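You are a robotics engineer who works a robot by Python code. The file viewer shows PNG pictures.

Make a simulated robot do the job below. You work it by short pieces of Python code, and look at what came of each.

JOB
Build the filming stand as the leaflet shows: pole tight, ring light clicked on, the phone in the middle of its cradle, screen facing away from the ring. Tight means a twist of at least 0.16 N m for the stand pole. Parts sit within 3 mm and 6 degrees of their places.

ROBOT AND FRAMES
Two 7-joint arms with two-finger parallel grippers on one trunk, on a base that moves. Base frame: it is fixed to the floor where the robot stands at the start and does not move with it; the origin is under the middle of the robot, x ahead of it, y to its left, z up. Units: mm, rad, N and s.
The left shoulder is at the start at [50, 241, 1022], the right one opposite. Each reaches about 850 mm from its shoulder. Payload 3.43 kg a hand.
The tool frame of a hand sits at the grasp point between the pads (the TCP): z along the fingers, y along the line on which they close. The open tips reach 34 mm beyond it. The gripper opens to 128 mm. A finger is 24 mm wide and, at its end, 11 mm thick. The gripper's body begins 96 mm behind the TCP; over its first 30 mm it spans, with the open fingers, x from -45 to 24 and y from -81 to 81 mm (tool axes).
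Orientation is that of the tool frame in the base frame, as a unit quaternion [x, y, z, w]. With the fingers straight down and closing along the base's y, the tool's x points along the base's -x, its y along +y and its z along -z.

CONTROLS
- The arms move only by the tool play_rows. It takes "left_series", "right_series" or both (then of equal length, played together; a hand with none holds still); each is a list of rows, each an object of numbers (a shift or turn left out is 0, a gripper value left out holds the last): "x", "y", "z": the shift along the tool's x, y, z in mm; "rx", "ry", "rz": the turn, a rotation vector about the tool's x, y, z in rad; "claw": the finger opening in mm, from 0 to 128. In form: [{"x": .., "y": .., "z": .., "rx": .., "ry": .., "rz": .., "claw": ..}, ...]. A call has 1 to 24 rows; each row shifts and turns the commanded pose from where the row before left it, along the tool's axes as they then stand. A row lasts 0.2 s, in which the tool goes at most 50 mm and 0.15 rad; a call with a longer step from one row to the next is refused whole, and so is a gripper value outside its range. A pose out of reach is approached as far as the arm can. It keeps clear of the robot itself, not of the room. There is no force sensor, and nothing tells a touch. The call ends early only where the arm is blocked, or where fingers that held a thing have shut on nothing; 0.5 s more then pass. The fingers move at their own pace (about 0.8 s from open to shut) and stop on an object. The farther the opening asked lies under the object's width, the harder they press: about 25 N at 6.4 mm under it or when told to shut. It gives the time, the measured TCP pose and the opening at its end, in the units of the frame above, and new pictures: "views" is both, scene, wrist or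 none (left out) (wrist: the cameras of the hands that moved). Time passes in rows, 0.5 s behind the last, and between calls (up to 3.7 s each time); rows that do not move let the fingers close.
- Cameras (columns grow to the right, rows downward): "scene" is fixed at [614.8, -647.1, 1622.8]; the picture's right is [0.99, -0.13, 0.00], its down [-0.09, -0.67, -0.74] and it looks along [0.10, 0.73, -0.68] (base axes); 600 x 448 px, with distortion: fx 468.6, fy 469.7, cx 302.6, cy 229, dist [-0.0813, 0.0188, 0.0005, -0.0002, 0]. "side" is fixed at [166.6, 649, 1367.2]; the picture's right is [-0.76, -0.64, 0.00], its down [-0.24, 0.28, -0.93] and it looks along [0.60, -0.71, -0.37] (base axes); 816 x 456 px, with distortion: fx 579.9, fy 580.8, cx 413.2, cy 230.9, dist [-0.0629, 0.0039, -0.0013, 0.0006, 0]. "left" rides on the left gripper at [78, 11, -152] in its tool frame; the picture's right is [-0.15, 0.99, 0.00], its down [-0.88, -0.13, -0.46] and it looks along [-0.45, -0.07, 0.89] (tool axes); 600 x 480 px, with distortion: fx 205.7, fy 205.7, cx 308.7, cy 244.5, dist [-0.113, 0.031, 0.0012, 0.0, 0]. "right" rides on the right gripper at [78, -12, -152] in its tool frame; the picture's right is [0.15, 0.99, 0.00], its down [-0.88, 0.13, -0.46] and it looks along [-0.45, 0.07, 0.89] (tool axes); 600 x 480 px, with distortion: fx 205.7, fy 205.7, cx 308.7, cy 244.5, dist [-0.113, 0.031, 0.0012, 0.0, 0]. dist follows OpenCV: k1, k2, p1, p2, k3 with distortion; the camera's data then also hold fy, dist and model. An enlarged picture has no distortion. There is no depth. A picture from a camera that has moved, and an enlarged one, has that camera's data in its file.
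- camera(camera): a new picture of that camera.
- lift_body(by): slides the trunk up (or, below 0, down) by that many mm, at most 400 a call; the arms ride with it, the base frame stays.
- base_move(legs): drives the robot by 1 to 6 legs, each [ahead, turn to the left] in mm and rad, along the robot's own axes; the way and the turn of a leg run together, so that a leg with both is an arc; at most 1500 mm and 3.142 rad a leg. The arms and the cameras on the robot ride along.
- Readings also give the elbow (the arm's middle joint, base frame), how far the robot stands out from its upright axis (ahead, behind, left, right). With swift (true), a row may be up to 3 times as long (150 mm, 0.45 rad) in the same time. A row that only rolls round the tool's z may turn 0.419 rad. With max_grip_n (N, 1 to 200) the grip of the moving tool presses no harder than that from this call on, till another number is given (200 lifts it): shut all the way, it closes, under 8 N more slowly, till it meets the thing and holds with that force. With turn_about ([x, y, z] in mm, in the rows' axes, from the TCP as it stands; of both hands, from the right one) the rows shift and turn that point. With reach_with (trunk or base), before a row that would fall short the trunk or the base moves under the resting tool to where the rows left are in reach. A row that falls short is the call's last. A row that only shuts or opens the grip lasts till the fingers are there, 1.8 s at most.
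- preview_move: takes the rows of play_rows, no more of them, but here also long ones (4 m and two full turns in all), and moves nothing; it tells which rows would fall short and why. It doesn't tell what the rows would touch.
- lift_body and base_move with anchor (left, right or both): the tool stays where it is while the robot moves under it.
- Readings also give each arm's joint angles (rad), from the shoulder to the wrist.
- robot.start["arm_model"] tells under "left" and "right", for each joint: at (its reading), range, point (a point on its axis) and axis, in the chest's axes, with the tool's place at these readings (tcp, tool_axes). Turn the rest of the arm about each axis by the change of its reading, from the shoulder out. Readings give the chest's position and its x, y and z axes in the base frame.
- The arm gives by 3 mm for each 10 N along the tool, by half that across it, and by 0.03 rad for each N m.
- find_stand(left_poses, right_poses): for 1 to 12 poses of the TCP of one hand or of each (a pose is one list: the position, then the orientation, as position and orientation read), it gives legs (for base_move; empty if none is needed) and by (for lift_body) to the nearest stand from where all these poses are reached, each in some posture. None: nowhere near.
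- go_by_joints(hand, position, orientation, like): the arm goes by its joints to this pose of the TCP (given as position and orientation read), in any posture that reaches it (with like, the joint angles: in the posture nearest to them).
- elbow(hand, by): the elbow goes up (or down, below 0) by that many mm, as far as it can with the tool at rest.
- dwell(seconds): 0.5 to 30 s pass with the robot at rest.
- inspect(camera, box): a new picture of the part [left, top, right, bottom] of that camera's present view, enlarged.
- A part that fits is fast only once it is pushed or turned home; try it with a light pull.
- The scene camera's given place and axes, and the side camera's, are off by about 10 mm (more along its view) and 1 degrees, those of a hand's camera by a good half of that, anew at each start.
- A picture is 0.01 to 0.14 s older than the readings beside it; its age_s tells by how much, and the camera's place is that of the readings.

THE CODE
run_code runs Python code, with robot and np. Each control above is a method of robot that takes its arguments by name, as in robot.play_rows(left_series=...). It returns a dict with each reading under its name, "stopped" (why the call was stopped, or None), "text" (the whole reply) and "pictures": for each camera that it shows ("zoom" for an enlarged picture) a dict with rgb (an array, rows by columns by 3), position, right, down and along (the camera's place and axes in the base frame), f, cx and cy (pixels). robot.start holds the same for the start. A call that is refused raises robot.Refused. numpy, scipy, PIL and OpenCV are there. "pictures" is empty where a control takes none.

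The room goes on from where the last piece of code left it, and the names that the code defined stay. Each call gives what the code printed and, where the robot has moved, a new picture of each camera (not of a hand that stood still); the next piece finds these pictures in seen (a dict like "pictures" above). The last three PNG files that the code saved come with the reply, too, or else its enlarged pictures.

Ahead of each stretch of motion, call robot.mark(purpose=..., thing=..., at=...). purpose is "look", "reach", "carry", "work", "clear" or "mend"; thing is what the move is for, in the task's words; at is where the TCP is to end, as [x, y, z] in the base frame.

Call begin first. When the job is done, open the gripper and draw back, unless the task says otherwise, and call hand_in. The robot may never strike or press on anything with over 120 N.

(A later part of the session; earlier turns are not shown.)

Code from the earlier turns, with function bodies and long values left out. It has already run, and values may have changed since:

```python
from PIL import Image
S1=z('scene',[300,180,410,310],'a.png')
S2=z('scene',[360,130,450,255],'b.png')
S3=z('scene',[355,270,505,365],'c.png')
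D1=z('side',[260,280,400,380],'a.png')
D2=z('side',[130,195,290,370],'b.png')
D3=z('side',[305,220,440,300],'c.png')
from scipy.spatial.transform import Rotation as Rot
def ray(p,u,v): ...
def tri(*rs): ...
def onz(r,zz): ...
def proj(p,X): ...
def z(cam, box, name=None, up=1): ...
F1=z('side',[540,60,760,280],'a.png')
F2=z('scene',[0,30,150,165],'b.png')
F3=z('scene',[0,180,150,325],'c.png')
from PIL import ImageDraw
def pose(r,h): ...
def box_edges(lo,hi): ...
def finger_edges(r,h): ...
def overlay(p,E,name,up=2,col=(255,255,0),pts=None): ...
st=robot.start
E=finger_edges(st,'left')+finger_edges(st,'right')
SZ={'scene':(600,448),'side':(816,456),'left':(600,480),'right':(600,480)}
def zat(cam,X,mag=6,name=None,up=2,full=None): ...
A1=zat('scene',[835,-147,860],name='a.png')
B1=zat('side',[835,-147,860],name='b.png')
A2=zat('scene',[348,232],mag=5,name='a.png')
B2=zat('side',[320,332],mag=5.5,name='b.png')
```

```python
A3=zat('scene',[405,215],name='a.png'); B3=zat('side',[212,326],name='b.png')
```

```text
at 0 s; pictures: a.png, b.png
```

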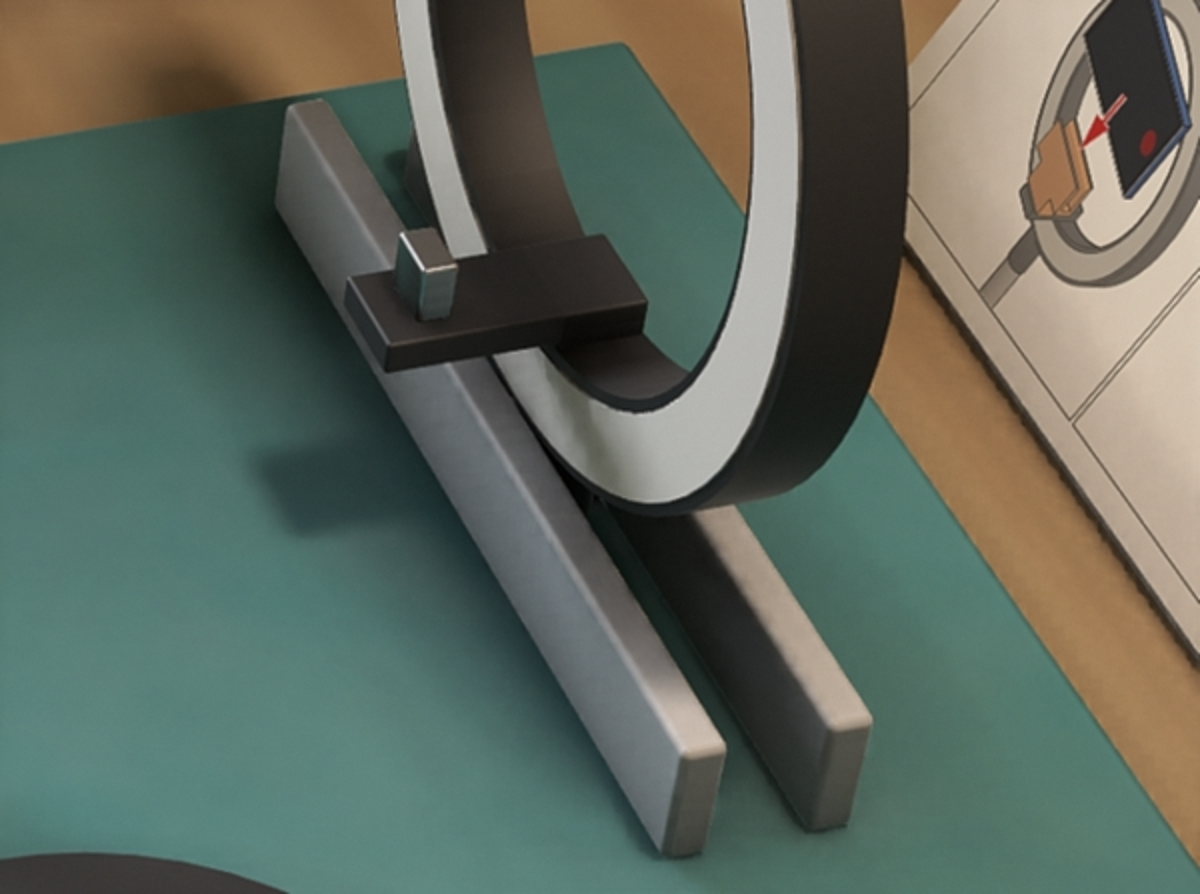

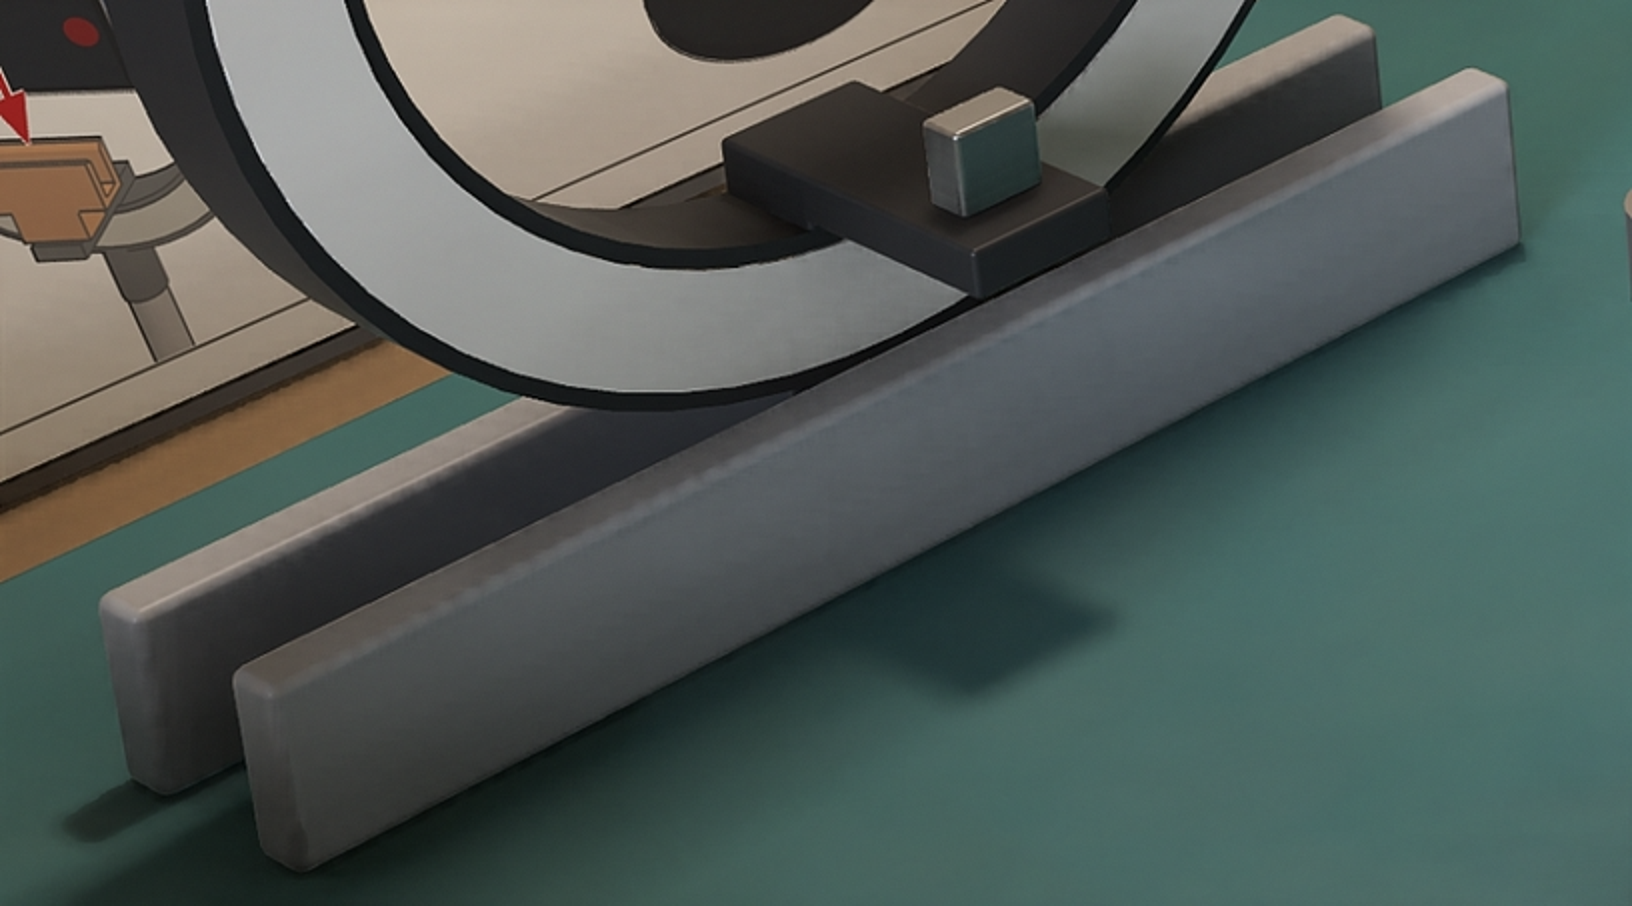

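```python
A4=zat('scene',[480,318],mag=5.2,name='a.png'); B4=zat('side',[342,252],name='b.png')
```

```text
at 0 s; pictures: a.png, b.png
```

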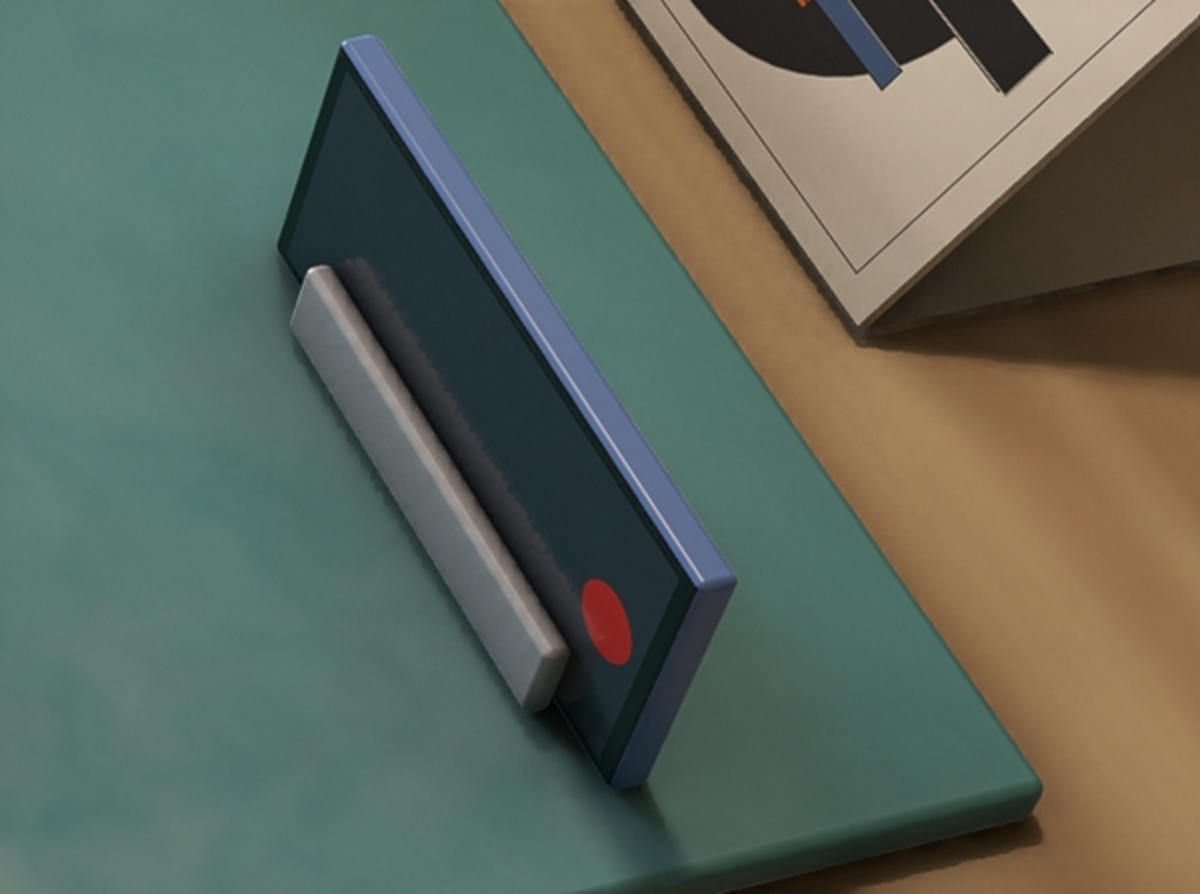

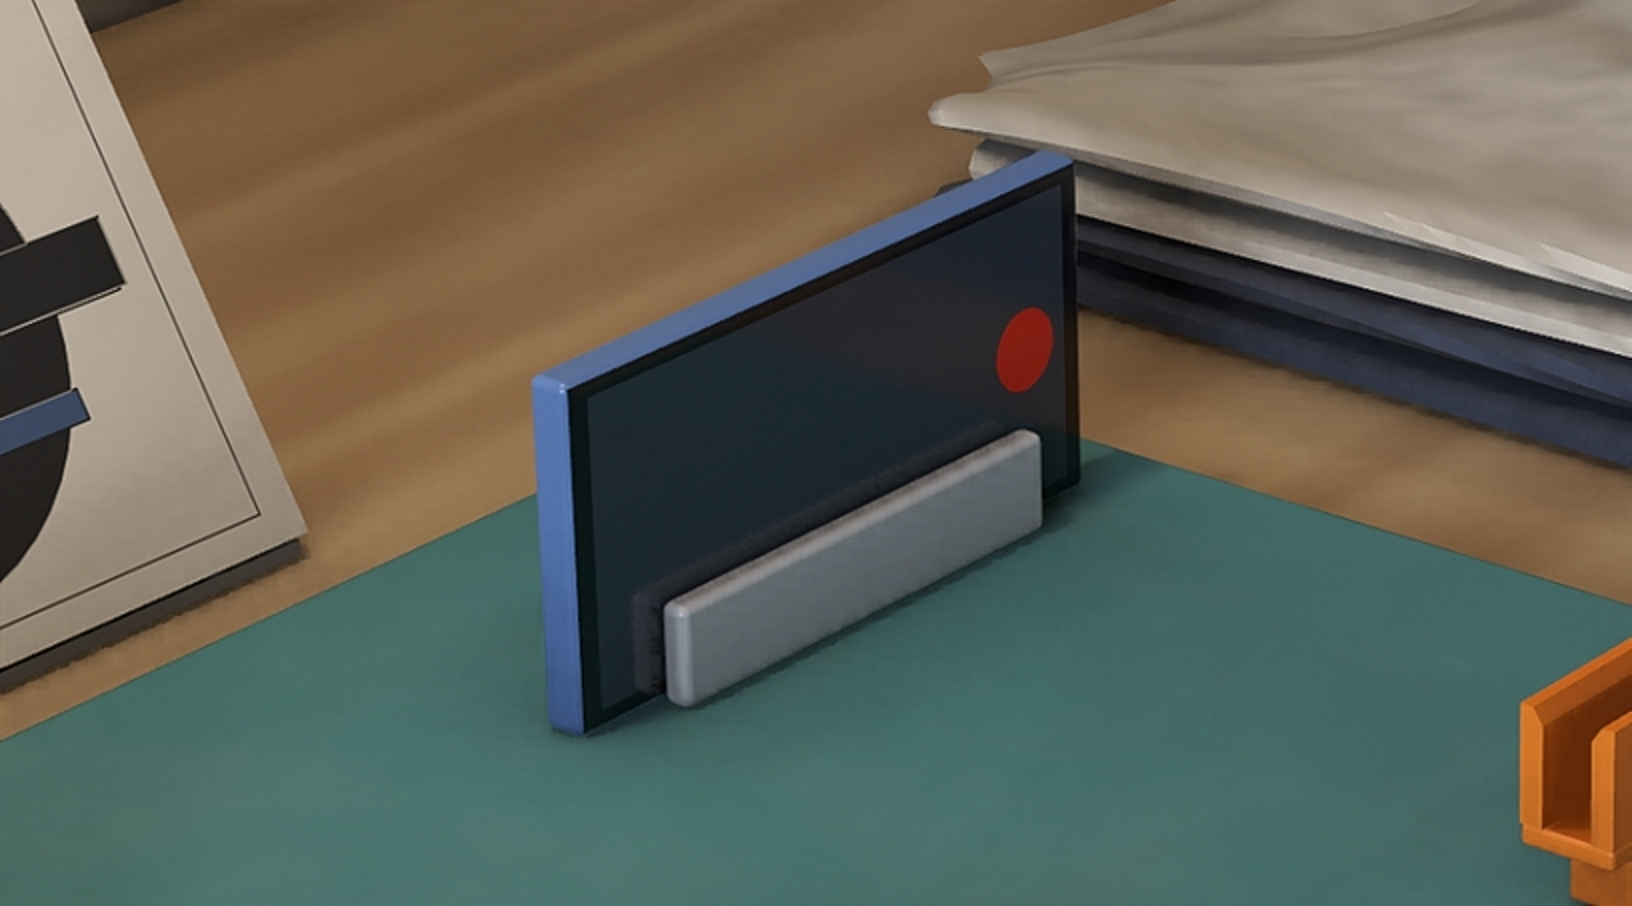

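```python
from scipy.optimize import least_squares
for p,c in ((F1,'side'),(F2,'scene'),(F3,'scene'),(S1,'scene'),(S2,'scene'),(S3,'scene'),(D1,'side'),(D2,'side'),(D3,'side')): p['cam']=c
def h2(U,V,up=2): return ((U+.5)/up-.5,(V+.5)/up-.5)
OBS={}   # static: name -> [(pic,uv,sig)]
def ob(n,p,U,V,sig=0.7,up=2): OBS.setdefault(n,[]).append((p,np.array(h2(U,V,up)),sig))
for n,pa,a,pb,b in [
 ('crF+',A1,(481,256),B1,(757,432)),('crF-',A1,(612,557),B1,(960,309)),('crB+',A1,(589,233),B1,(663,402)),('crB-',A1,(725,531),B1,(868,281)),
 ('sl+',A1,(505,505),B1,(832,609)),('sl-',A1,(537,583),B1,(882,574)),
 ('pole',A2,(448,51),B2,(444,65)),('stud',A2,(771,782),B2,(1067,138)),
 ('peg',A3,(428.5,248.5),B3,(978,111.5)),('brB+',A3,(603,234),B3,(722,142)),('brB-',A3,(648,301),B3,(857,80)),('brF-',A3,(389,347),B3,(1108,187)),('brF+',A3,(348,278),B3,(974,253)),
 ('dot',A4,(607,621.5),B4,(1025,349.5)),('phT+',A4,(342,47),B4,(568,391)),('phT-',A4,(696,589),B4,(1073,164)),('phB+',A4,(278,247),B4,(585,732)),('phB-',A4,(609,783),B4,(1080,483)),
 ('lf0',A4,(857,272),B4,(260,514)),('lf1',A4,(1053,53),B4,(98,216)),('lf2',A4,(1005,94),B4,(125,284)),('lf3',A4,(902,71),B4,(77,388)),('lf4',A4,(883,90),B4,(90,418)),
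 ('lf5',A3,(1149,143),B3,(81,32)),('lf6',A3,(1082,147),B3,(27,146)),
 ('poleb',A2,(432.5,441),B2,(500.5,829))]:
    ob(n,pa,*a);ob(n,pb,*b)
TOB=[]  # (pic,uv,sig,P,R,halfwidth,sign,kind,sx,poseid)
def tob(p,r,h,s,kind,sx,U,V,sig=1.5,up=2):
    P,R=pose(r,h); TOB.append((p,np.array(h2(U,V,up)),sig,P,R,r[h+'_width']/2,s,kind,sx,(h,r['t'])))
for a in [(F1,'left',-1,'in',-1,777,670),(F1,'left',-1,'in',1,878,689),(F1,'left',1,'out',-1,511,846),(F1,'left',1,'out',1,626,877),
          (F1,'right',-1,'in',-1,1026,630),(F1,'right',-1,'in',1,1100,643),(F1,'right',1,'out',-1,889,737),(F1,'right',1,'out',1,970,755),
          (F2,'left',1,'in',1,695,585),(F2,'left',1,'in',-1,772,580),(F2,'left',-1,'out',1,601,825),(F2,'left',-1,'out',-1,688,819),
          (F3,'right',1,'in',1,609,423),(F3,'right',1,'in',-1,700,414),(F3,'right',-1,'out',1,486,842),(F3,'right',-1,'out',-1,591,830)]:
    tob(a[0],st,*a[1:])
for a in [(F1,'left',1,'scr',-1,592,230),(F1,'left',1,'scr',1,664,239),(F1,'right',1,'scr',-1,968,350),(F1,'right',1,'scr',1,1016,357),
          (F2,'left',-1,'scr',1,450,426),(F2,'left',-1,'scr',-1,504,422),(F3,'right',-1,'scr',1,282,497),(F3,'right',-1,'scr',-1,350,491)]:
    tob(a[0],st,*a[1:],sig=0.7)
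CAMS=['scene','side','left','right']
CORR={c:np.zeros(6) for c in CAMS}
def cor(p,C=None):
    c=(C or CORR)[p['cam']]
    R=np.stack([p['right'],p['down'],p['along']],1).astype(float)
    u,_,vt=np.linalg.svd(R);R=u@vt
    q=dict(p); q['position']=np.array(p['position'])+R@c[:3]
    R=R@Rot.from_rotvec(c[3:]).as_matrix()
    q['right'],q['down'],q['along']=R.T
    return q
SAMEZ=[('crF+','crF-'),('crB+','crB-'),('crF+','crB+'),('sl+','sl-'),('sl+','poleb'),('phT+','phT-'),('phB+','phB-')]
VERT=[('pole','poleb')]
def tpoint(o,scr):
    p,uv,sig,P,R,w,s,kind,sx,pid=o
    if kind=='in': return np.array([12*sx,s*w,34])
    if kind=='out': return np.array([12*sx,s*(w+scr[3]),34])
    if kind=='scr': return np.array([scr[0]*sx,s*(w+scr[1]),scr[2]])
def bundle(verbose=True):
    global CORR,PTS,SCR
    names=list(OBS); pids=sorted({o[-1] for o in TOB})
    X0=[tri(*[ray(cor(p),*uv) for p,uv,s in OBS[n]])[0] for n in names]
    x0=np.concatenate([np.concatenate([CORR[c] for c in CAMS]),[6,15,-85,11],np.zeros(3*len(pids)),np.ravel(X0)])
    k=28+3*len(pids)
    def res(x,show=False):
        C={c:x[6*i:6*i+6] for i,c in enumerate(CAMS)}; scr=x[24:28]; dp=dict(zip(pids,x[28:k].reshape(-1,3))); X=dict(zip(names,x[k:].reshape(-1,3)))
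        cache={}
        def cp(p):
            if id(p) not in cache: cache[id(p)]=cor(p,C)
            return cache[id(p)]
        r=[]
        for n in names:
            e=[(proj(cp(p),X[n])[0]-uv)/s for p,uv,s in OBS[n]]; r+=e
            if show: print(n,X[n].round(1),np.round(np.ravel(e),1))
        for o in TOB:
            hand=o[0]['cam']==o[-1][0]
            e=(proj(cp(o[0]),o[3]+(0 if hand else dp[o[-1]])+o[4]@tpoint(o,scr))[0]-o[1])/o[2]; r.append(e)
            if show: print(o[0]['cam'],o[-1],o[6:9],e.round(1))
        for c in CAMS:
            f=1 if c in('scene','side') else .55
            r.append(C[c]/(np.array([7,7,12,.012,.012,.012])*f))
        r.append(x[28:k]/0.4)
        for a,b in SAMEZ: r.append([(X[a][2]-X[b][2])/0.4])
        r.append([(X['phB+'][2]-0.7-X['sl+'][2])/0.6])
        for a,b in VERT: r.append((X[a][:2]-X[b][:2])/0.3)
        return np.concatenate(r)
    s=least_squares(res,x0,x_scale='jac',loss='soft_l1',f_scale=2)
    CORR={c:s.x[6*i:6*i+6] for i,c in enumerate(CAMS)}; SCR=s.x[24:28]; PTS=dict(zip(names,s.x[k:].reshape(-1,3)))
    if verbose: res(s.x,True)
    print(CORR,SCR,s.cost, s.x[28:k])
    cov=np.linalg.inv(s.jac.T@s.jac); sd=np.sqrt(np.diag(cov)); i=names.index('stud'); print('sd stud',sd[k+3*i:k+3*i+3])
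bundle()
```

```text
crF+ [ 826.  -121.2  876. ] [ 0.  -0.   0.   0.1]
crF- [ 832.  -180.5  875.9] [ 0.3 -0.4  0.5  0.2]
crB+ [ 844.9 -119.4  876. ] [0.  0.  0.  0.1]
crB- [ 850.9 -178.7  876. ] [ 0.2 -0.2  0.2  0.1]
sl+ [ 828.2 -142.8  835. ] [-0.8  1.  -1.2 -0.3]
sl- [ 829.8 -158.1  835.1] [0.  0.  0.  0.1]
pole [804.1 186.2 958.4] [ 0.2 -1.5 -0.1  0.7]
stud [849.8  31.1 868.4] [ 0.8 -0.9  0.7  0.5]
peg [951.9 201.1 910.3] [-0.2  0.3 -0.2 -0.2]
brB+ [995.8 217.1 896.1] [-0.1  0.1 -0.1 -0.1]
brB- [998.1 193.8 896.4] [-0.2  0.3 -0.2 -0.2]
brF- [941.6 188.1 896.4] [ 0.4 -0.5  0.3  0.3]
brF+ [939.4 211.3 896.1] [ 0.2 -0.2  0.1  0.1]
dot [1027.1 -183.8  868.6] [-0.  0. -0. -0.]
phT+ [1015.3  -63.7  900.9] [ 0.1 -0.1  0.1  0.1]
phT- [1029.  -199.3  900.9] [ 0.2 -0.3  0.3  0.2]
phB+ [1015.3  -63.5  836. ] [-0.1  0.4 -0.2  0.1]
phB- [1029.1 -199.1  836. ] [-0.6  0.7 -0.8 -0.6]
lf0 [1135.2  -87.4  834.7] [-0.  0. -0. -0.]
lf1 [1166.   -78.3  889.5] [ 0.1 -0.2  0.1  0.1]
lf2 [1159.3  -78.3  877.6] [-0.1  0.1 -0.1 -0.1]
lf3 [1150.   -59.2  865. ] [ 0.1 -0.2  0.2  0.2]
lf4 [1147.2  -59.5  859.6] [ 0.1 -0.2  0.1  0.1]
lf5 [1130.9  248.7  879.9] [ 0.2 -0.3  0.2  0.2]
lf6 [1123.3  262.9  868.5] [-0.4  0.8 -0.4 -0.5]
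poleb [804.1 186.6 834.5] [-0.5  0.5  0.2 -1.1]
side ('left', 0.0) (-1, 'in', -1) [-0.3 -1.4]
side ('left', 0.0) (-1, 'in', 1) [-0.1  0.2]
side ('left', 0.0) (1, 'out', -1) [-0.3  0.2]
side ('left', 0.0) (1, 'out', 1) [-0.1  1.6]
side ('right', 0.0) (-1, 'in', -1) [ 0.  -0.9]
side ('right', 0.0) (-1, 'in', 1) [-0.1 -0.1]
side ('right', 0.0) (1, 'out', -1) [-0.3 -0. ]
side ('right', 0.0) (1, 'out', 1) [-0.3  0.6]
scene ('left', 0.0) (1, 'in', 1) [-0.3  0.2]
scene ('left', 0.0) (1, 'in', -1) [ 0.1 -0.2]
scene ('left', 0.0) (-1, 'out', 1) [-0.1 -0.1]
scene ('left', 0.0) (-1, 'out', -1) [ 0.2 -0.6]
scene ('right', 0.0) (1, 'in', 1) [-0.3  0.5]
scene ('right', 0.0) (1, 'in', -1) [0.2 0.4]
scene ('right', 0.0) (-1, 'out', 1) [-0.6 -0.5]
scene ('right', 0.0) (-1, 'out', -1) [ 0.1 -0.6]
side ('left', 0.0) (1, 'scr', -1) [ 0.1 -0.1]
side ('left', 0.0) (1, 'scr', 1) [ 0. -0.]
side ('right', 0.0) (1, 'scr', -1) [ 0.2 -0.3]
side ('right', 0.0) (1, 'scr', 1) [ 0.3 -0.4]
scene ('left', 0.0) (-1, 'scr', 1) [0.  0.3]
scene ('left', 0.0) (-1, 'scr', -1) [0.  0.3]
scene ('right', 0.0) (-1, 'scr', 1) [0.1 0.5]
scene ('right', 0.0) (-1, 'scr', -1) [ 0.1 -0.3]
{'scene': array([ 6.689, -0.766,  0.455,  0.001,  0.002,  0.017]), 'side': array([ 4.573,  5.21 ,  2.466,  0.005, -0.005, -0.013]), 'left': array([ 0.,  0.,  0., -0., -0.,  0.]), 'right': array([ 0.,  0.,  0.,  0., -0.,  0.])} [  6.526  18.103 -88.795  10.112] 16.990237062475092 [-0.063 -0.065  0.294  0.056  0.072 -0.277]
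sd stud [1.642 1.274 1.29 ]
at 0 s; pictures: none, as the robot has not moved
```

```python
def R2(p,U,V,up=2): return ray(cor(p),*h2(U,V,up))
def onpl(r,P,n):
    o,d=r; return o+d*((np.array(P)-o)@n)/(d@n)
def circ(c,r,n=(0,0,1),N=48):
    n=np.array(n,float);n/=np.linalg.norm(n); a=np.cross(n,[0.3,0.9,0.1]);a/=np.linalg.norm(a);b=np.cross(n,a)
    P=[np.array(c)+r*(np.cos(t)*a+np.sin(t)*b) for t in np.linspace(0,2*np.pi,N+1)]
    return list(zip(P[:-1],P[1:]))
def Rz(a): return Rot.from_rotvec([0,0,a]).as_matrix()
def ov(p,E,name,up=2,**k): overlay(cor(p),E,name,up,**k)
def axis_h(p,U,V,xy):
    X,e=tri(R2(p,U,V),(np.array([xy[0],xy[1],0.]),np.array([0,0,1.]))); return round(X[2],1),round(2*e[0],1)
pole=PTS['pole'];stud=PTS['stud']
print('spigot r',axis_h(B2,405,78,pole),axis_h(B2,486,72,pole))
print('shoulder',axis_h(B2,386,166,pole),axis_h(B2,518,156,pole))
print('collar',axis_h(B2,394,598,pole),axis_h(B2,574,584,pole))
print('stud base',axis_h(B2,1051,201,stud),axis_h(B2,1088,201,stud))
yaw=np.radians(5.8); M=Rz(yaw); ex,ey=M[:,0],M[:,1]
br=np.mean([PTS[k] for k in('brB+','brB-')],0); print('bracket back mid',br, (PTS['peg']-br)@M,(np.mean([PTS[k] for k in('brF+','brF-')],0)-br)@M)
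A5=zat('scene',[410,185],mag=4);B5=zat('side',[203,270],mag=3.2)
rc=br-11*ex; rc[2]=955
E=[]
for dx in(-11,11):
    for r in (66,90):E+=circ(rc+dx*ex,r,ex)
ov(A5,E,'a.png');ov(B5,E,'b.png')
E=circ([*stud[:2],835],75)+circ([*stud[:2],849],75)+circ([*stud[:2],857],3.2)
ov(B2,E,'c.png')
```

```text
spigot r (np.float64(957.1), 5.3) (np.float64(956.8), 5.6)
shoulder (np.float64(943.9), 8.8) (np.float64(943.3), 9.1)
collar (np.float64(874.9), 12.7) (np.float64(873.7), 12.5)
stud base (np.float64(856.9), 3.2) (np.float64(856.5), 2.9)
bracket back mid [996.95  205.457 896.265] [-45.258   0.233  13.993] [-56.696  -0.053   0.025]
at 0 s; pictures: a.png, b.png, c.png
```

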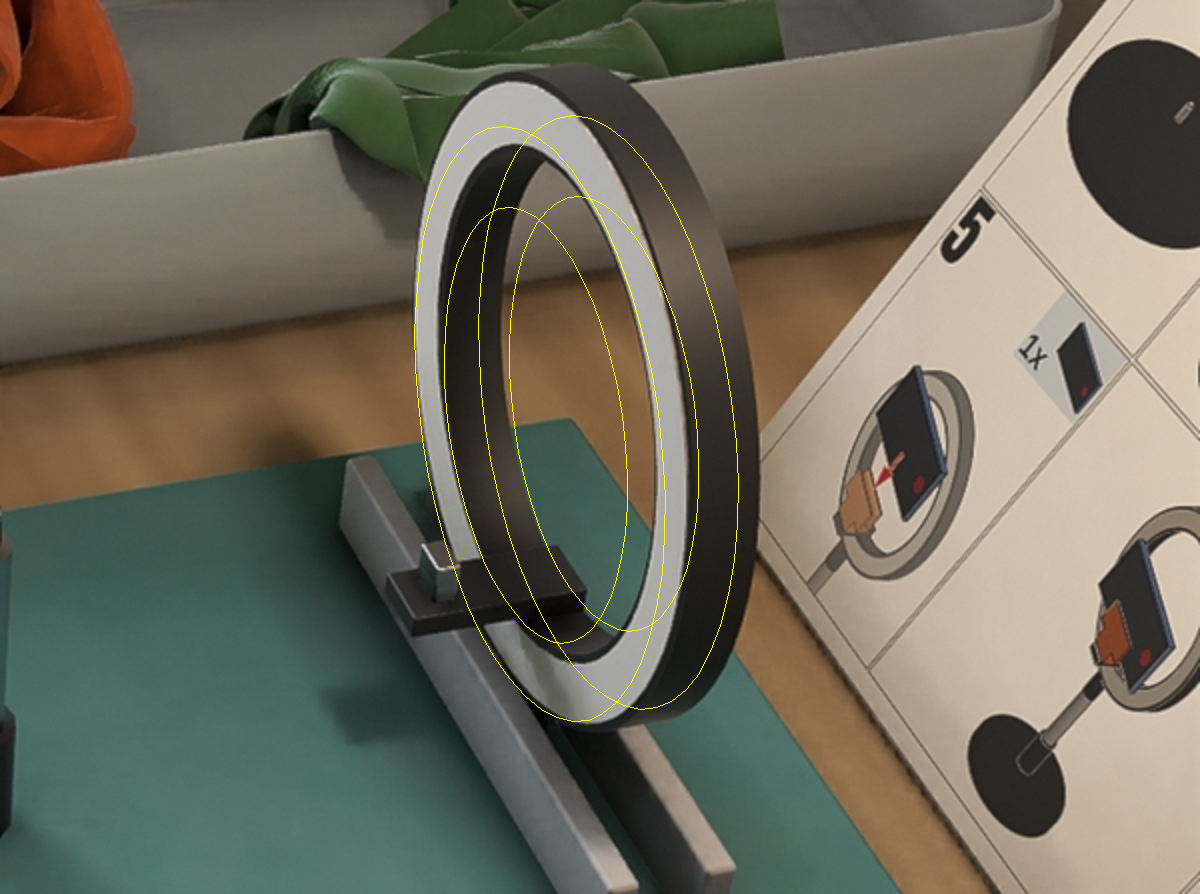

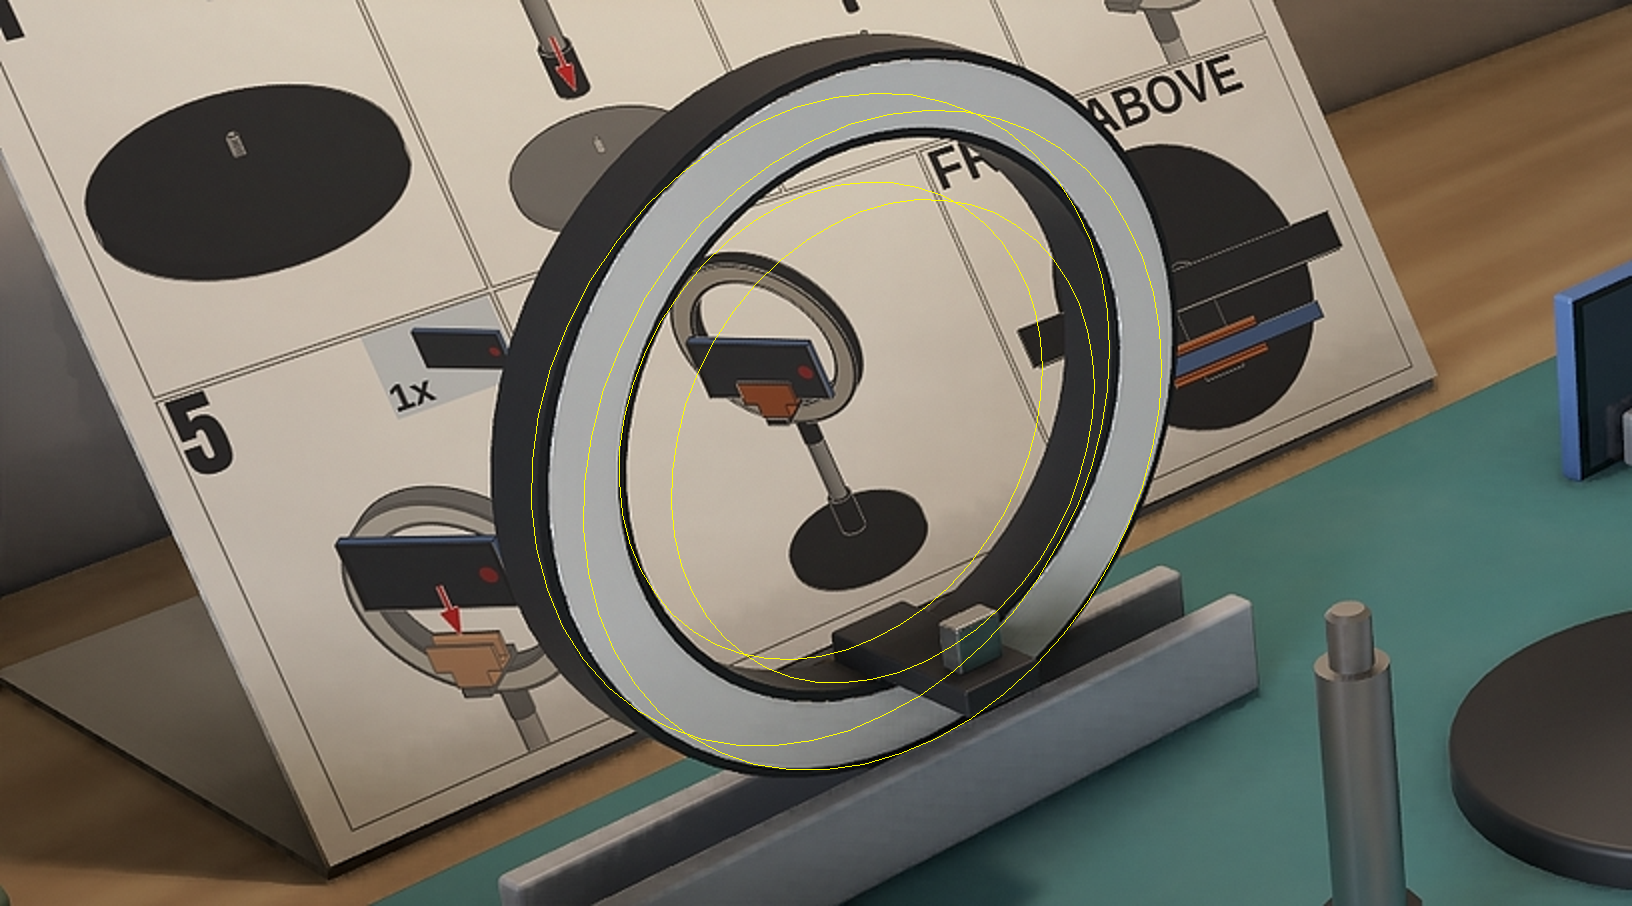

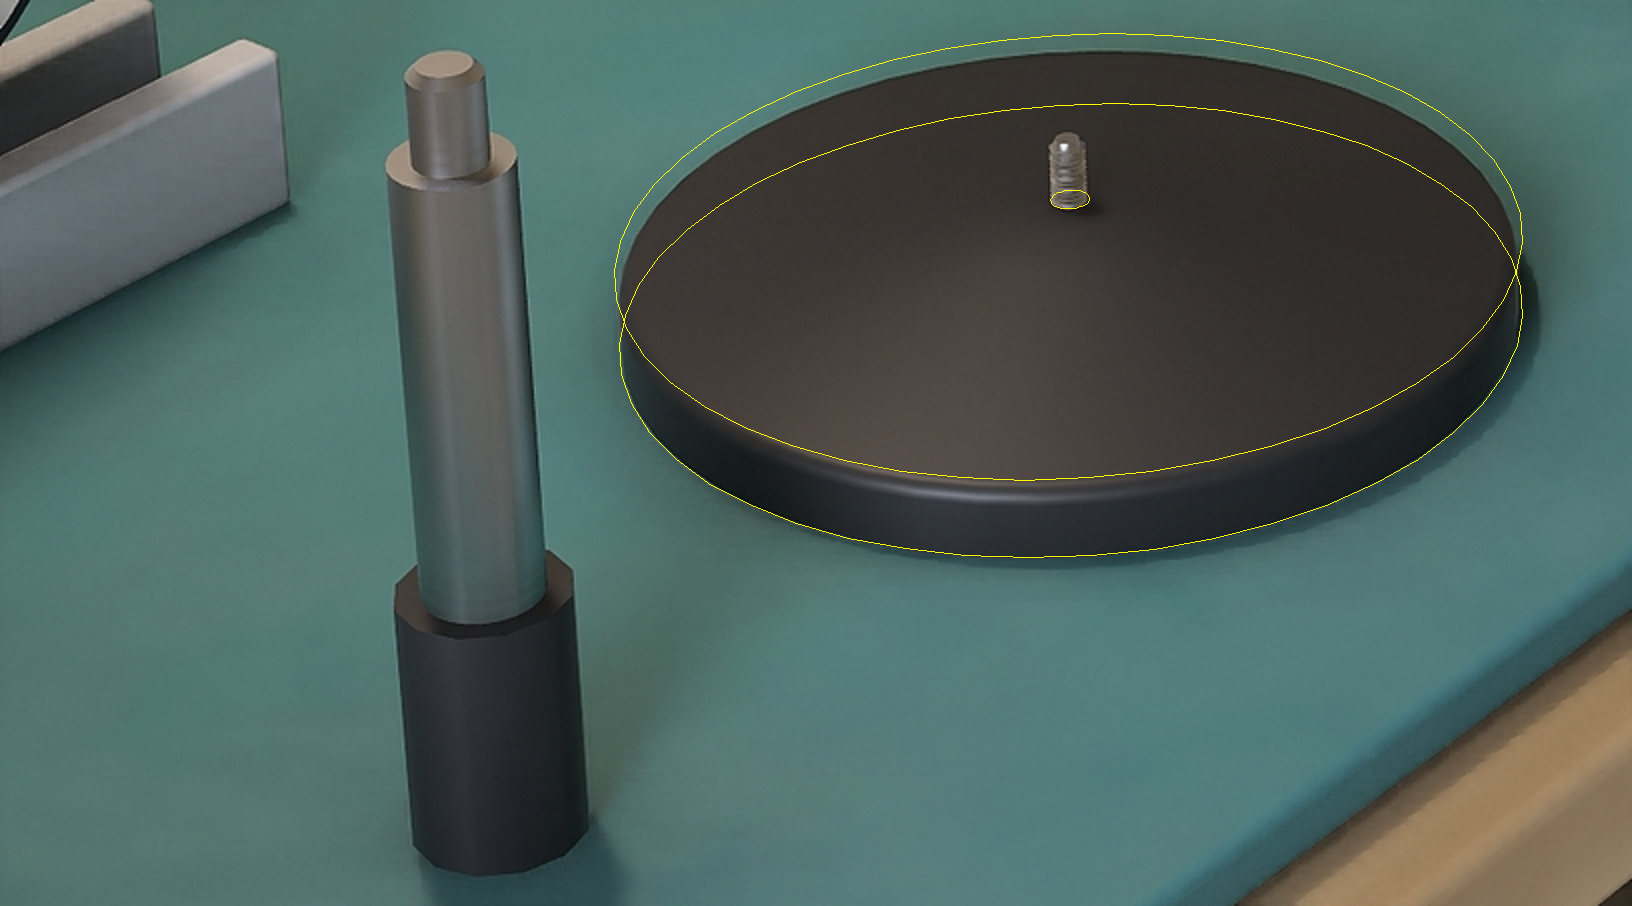

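```python
from scipy.ndimage import map_coordinates, gaussian_filter, gaussian_filter1d
def ringpts(c,R,r,t,dx): return c+(R@np.stack([np.full_like(t,dx),r*np.cos(t),r*np.sin(t)])).T
def fit_ring(pics,c,R,radii,free_r=False,win=(10,5,3),dx=-11.5,tsel=None):
    c=np.array(c,float); radii=np.array(radii,float)
    t=np.linspace(0,2*np.pi,180,endpoint=False)
    for w in win:
        data=[]
        for p in pics:
            q=cor(p); g=gaussian_filter(p['rgb'].astype(float).mean(2),0.7)
            for i,sg in((0,1),(1,-1)):
                a=proj(q,ringpts(c,R,radii[i],t,dx)); tg=proj(q,ringpts(c,R,radii[i],t+.001,dx))-a; o=proj(q,ringpts(c,R,radii[i]+1,t,dx))-a
                n=np.stack([tg[:,1],-tg[:,0]],1); n/=np.linalg.norm(n,axis=1)[:,None]; n*=np.sign((n*o).sum(1))[:,None]*sg
                s=np.arange(-w,w+.01,.1); P=a[:,None]+s[None,:,None]*n[:,None]
                v=map_coordinates(g,[P[...,1],P[...,0]],order=1,mode='nearest'); d=gaussian_filter1d(v,6,axis=1,order=1)*10
                k=d.argmax(1); ok=(d.max(1)>12)&(k>0)&(k<len(s)-1)&(a[:,0]>3)&(a[:,1]>3)&(a[:,0]<g.shape[1]-3)&(a[:,1]<g.shape[0]-3)
                if ok.sum(): data.append((q,i,t[ok],(a+s[k][:,None]*n)[ok],n[ok]))
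        def res(x):
            Rr=R@Rot.from_rotvec([0,x[3],x[4]]).as_matrix(); rr=radii+(x[5:7] if free_r else 0)
            return np.concatenate([((proj(q,ringpts(c+x[:3],Rr,rr[i],tt,dx))-m)*n).sum(1) for q,i,tt,m,n in data]+[x[5:7]*1e-3])
        s_=least_squares(res,np.zeros(7),loss='cauchy',f_scale=max(.4,w/8),x_scale=[1,1,1,.01,.01,1,1]); x=s_.x
        c=c+x[:3]; R=R@Rot.from_rotvec([0,x[3],x[4]]).as_matrix(); radii=radii+(x[5:7] if free_r else 0)
    print('ring',c,'normal',R[:,0],'yaw',np.degrees(np.arctan2(R[1,0],R[0,0])),radii,'n',len(s_.fun),'med',np.median(abs(s_.fun)))
    return c,R,radii
rc[2]=963
RC,RR,RAD=fit_ring([A5,B5],rc,M,[77,96],True)
E=[]
for dx in(-11,11):
    for r in (RAD[0]-2.5,RAD[1]+2.5):E+=circ(RC+dx*RR[:,0],r,RR[:,0])
ov(A5,E,'a.png',up=1.5);ov(B5,E,'b.png',up=1.5)
for c in CAMS: robot.start['pictures'][c]['cam']=c
sc,sd,pl,pr=[cor(robot.start['pictures'][c]) for c in CAMS]
print('table corners',onz(ray(sc,256,143),827),onz(ray(sc,352,440),827),onz(ray(sd,551,238),827),onz(ray(sd,355,192),827))
print('leg foot',onz(ray(sc,283,310),0),onz(ray(pr,407,230),0))
print('washer corner',tri(ray(sc,218,408),ray(sd,577,315)), 'floor',onz(ray(pr,286,184),0),onz(ray(pl,250,198),0),onz(ray(pr,225,75),0))
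print('washer top edge',onz(ray(sd,810,330),850),onz(ray(pr,247,252),850),onz(ray(pr,90,0),850))
print('wheels',onz(ray(pr,316,124),60),onz(ray(pr,380,136),60))
print('bin',onz(ray(sc,275,180),827),onz(ray(sc,460,150),827))
print('leaflet top',tri(ray(sc,497,99),ray(sd,56,179)))
```

```text
ring [988.441 204.975 962.273] normal [ 0.995  0.103 -0.   ] yaw 5.912883124187228 [78.107 96.516] n 687 med 0.1720285648347838
table corners [647.617 635.52  827.   ] [ 744.07  -324.145  827.   ] [ 771.031 -598.848  827.   ] [1406.549 -535.494  827.   ]
leg foot [698.098 610.569   0.   ] [706.568 609.563   0.   ]
washer corner (array([ 525.48 , -242.327,  849.434]), [4.4, 4.4]) floor [ 524.952 -247.139    0.   ] [ 534.649 -256.621   -0.   ] [  -5.641 -627.512    0.   ]
washer top edge [ 188.787 -461.409  850.   ] [ 531.42  -257.113  850.   ] [ 120.816 -504.946  850.   ]
wheels [ 172.626 -118.934   60.   ] [173.725 234.971  60.   ]
bin [687.89  430.741 827.   ] [1270.783  498.285  827.   ]
leaflet top (array([1242.92 ,  331.403, 1085.86 ]), [0.33, 0.33])
at 0 s; pictures: a.png, b.png
```

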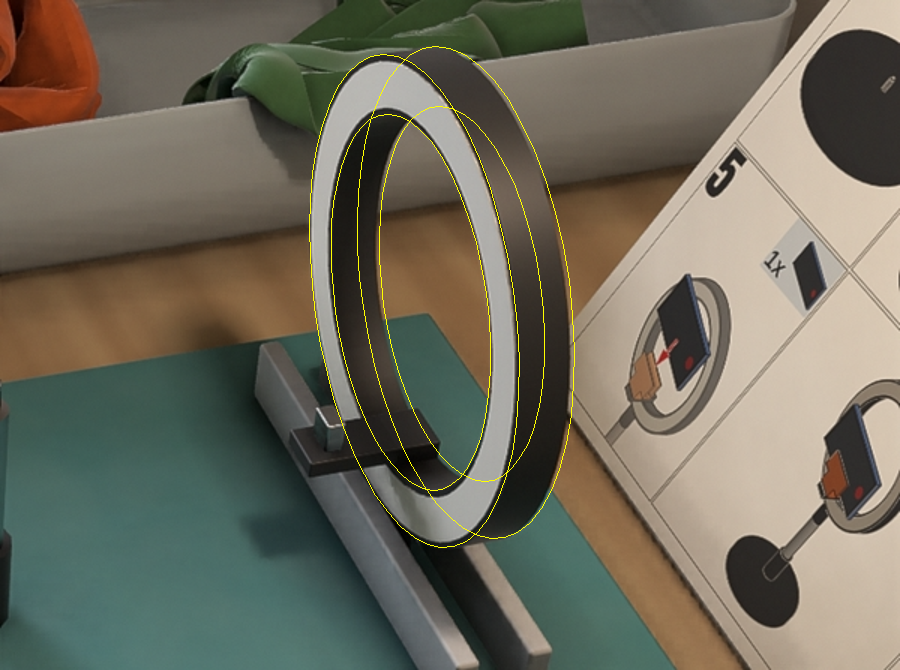

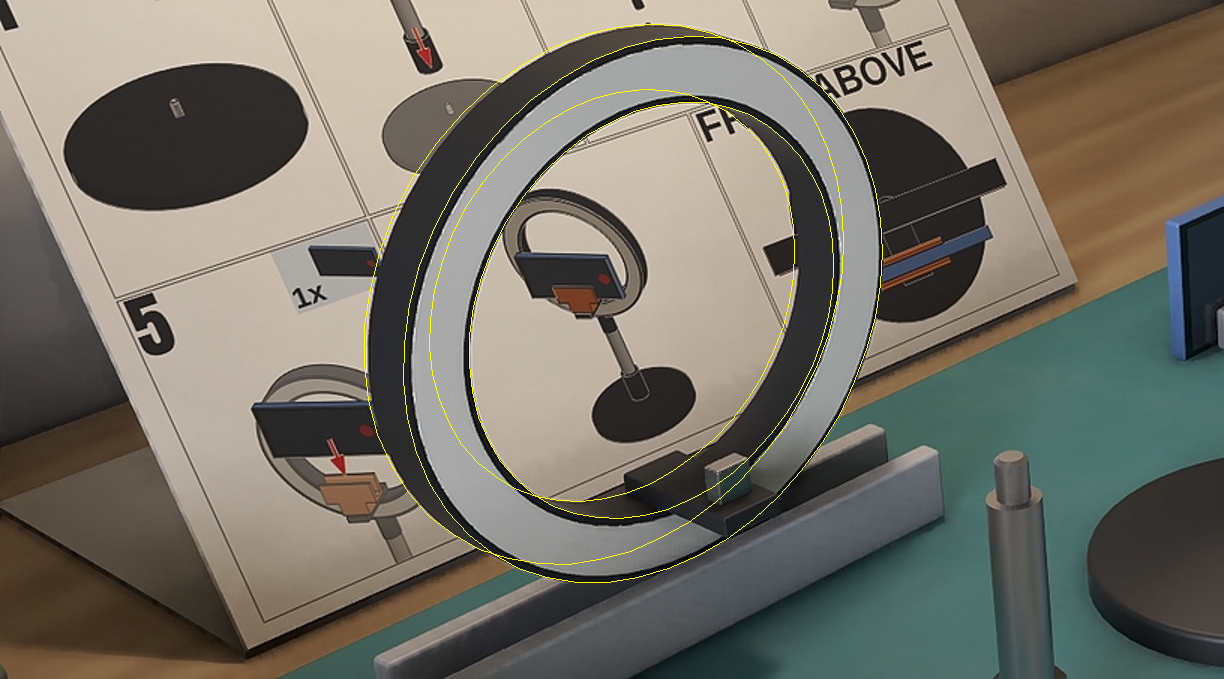

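```python
G1=z('right',[270,0,520,200],'a.png',1.5);G1['cam']='right'
G2=z('left',[60,0,340,200],'b.png',1.5);G2['cam']='left'
G3=z('scene',[0,230,240,448],'c.png',1.5);G3['cam']='scene'
```

```text
at 0 s; pictures: a.png, b.png, c.png
```

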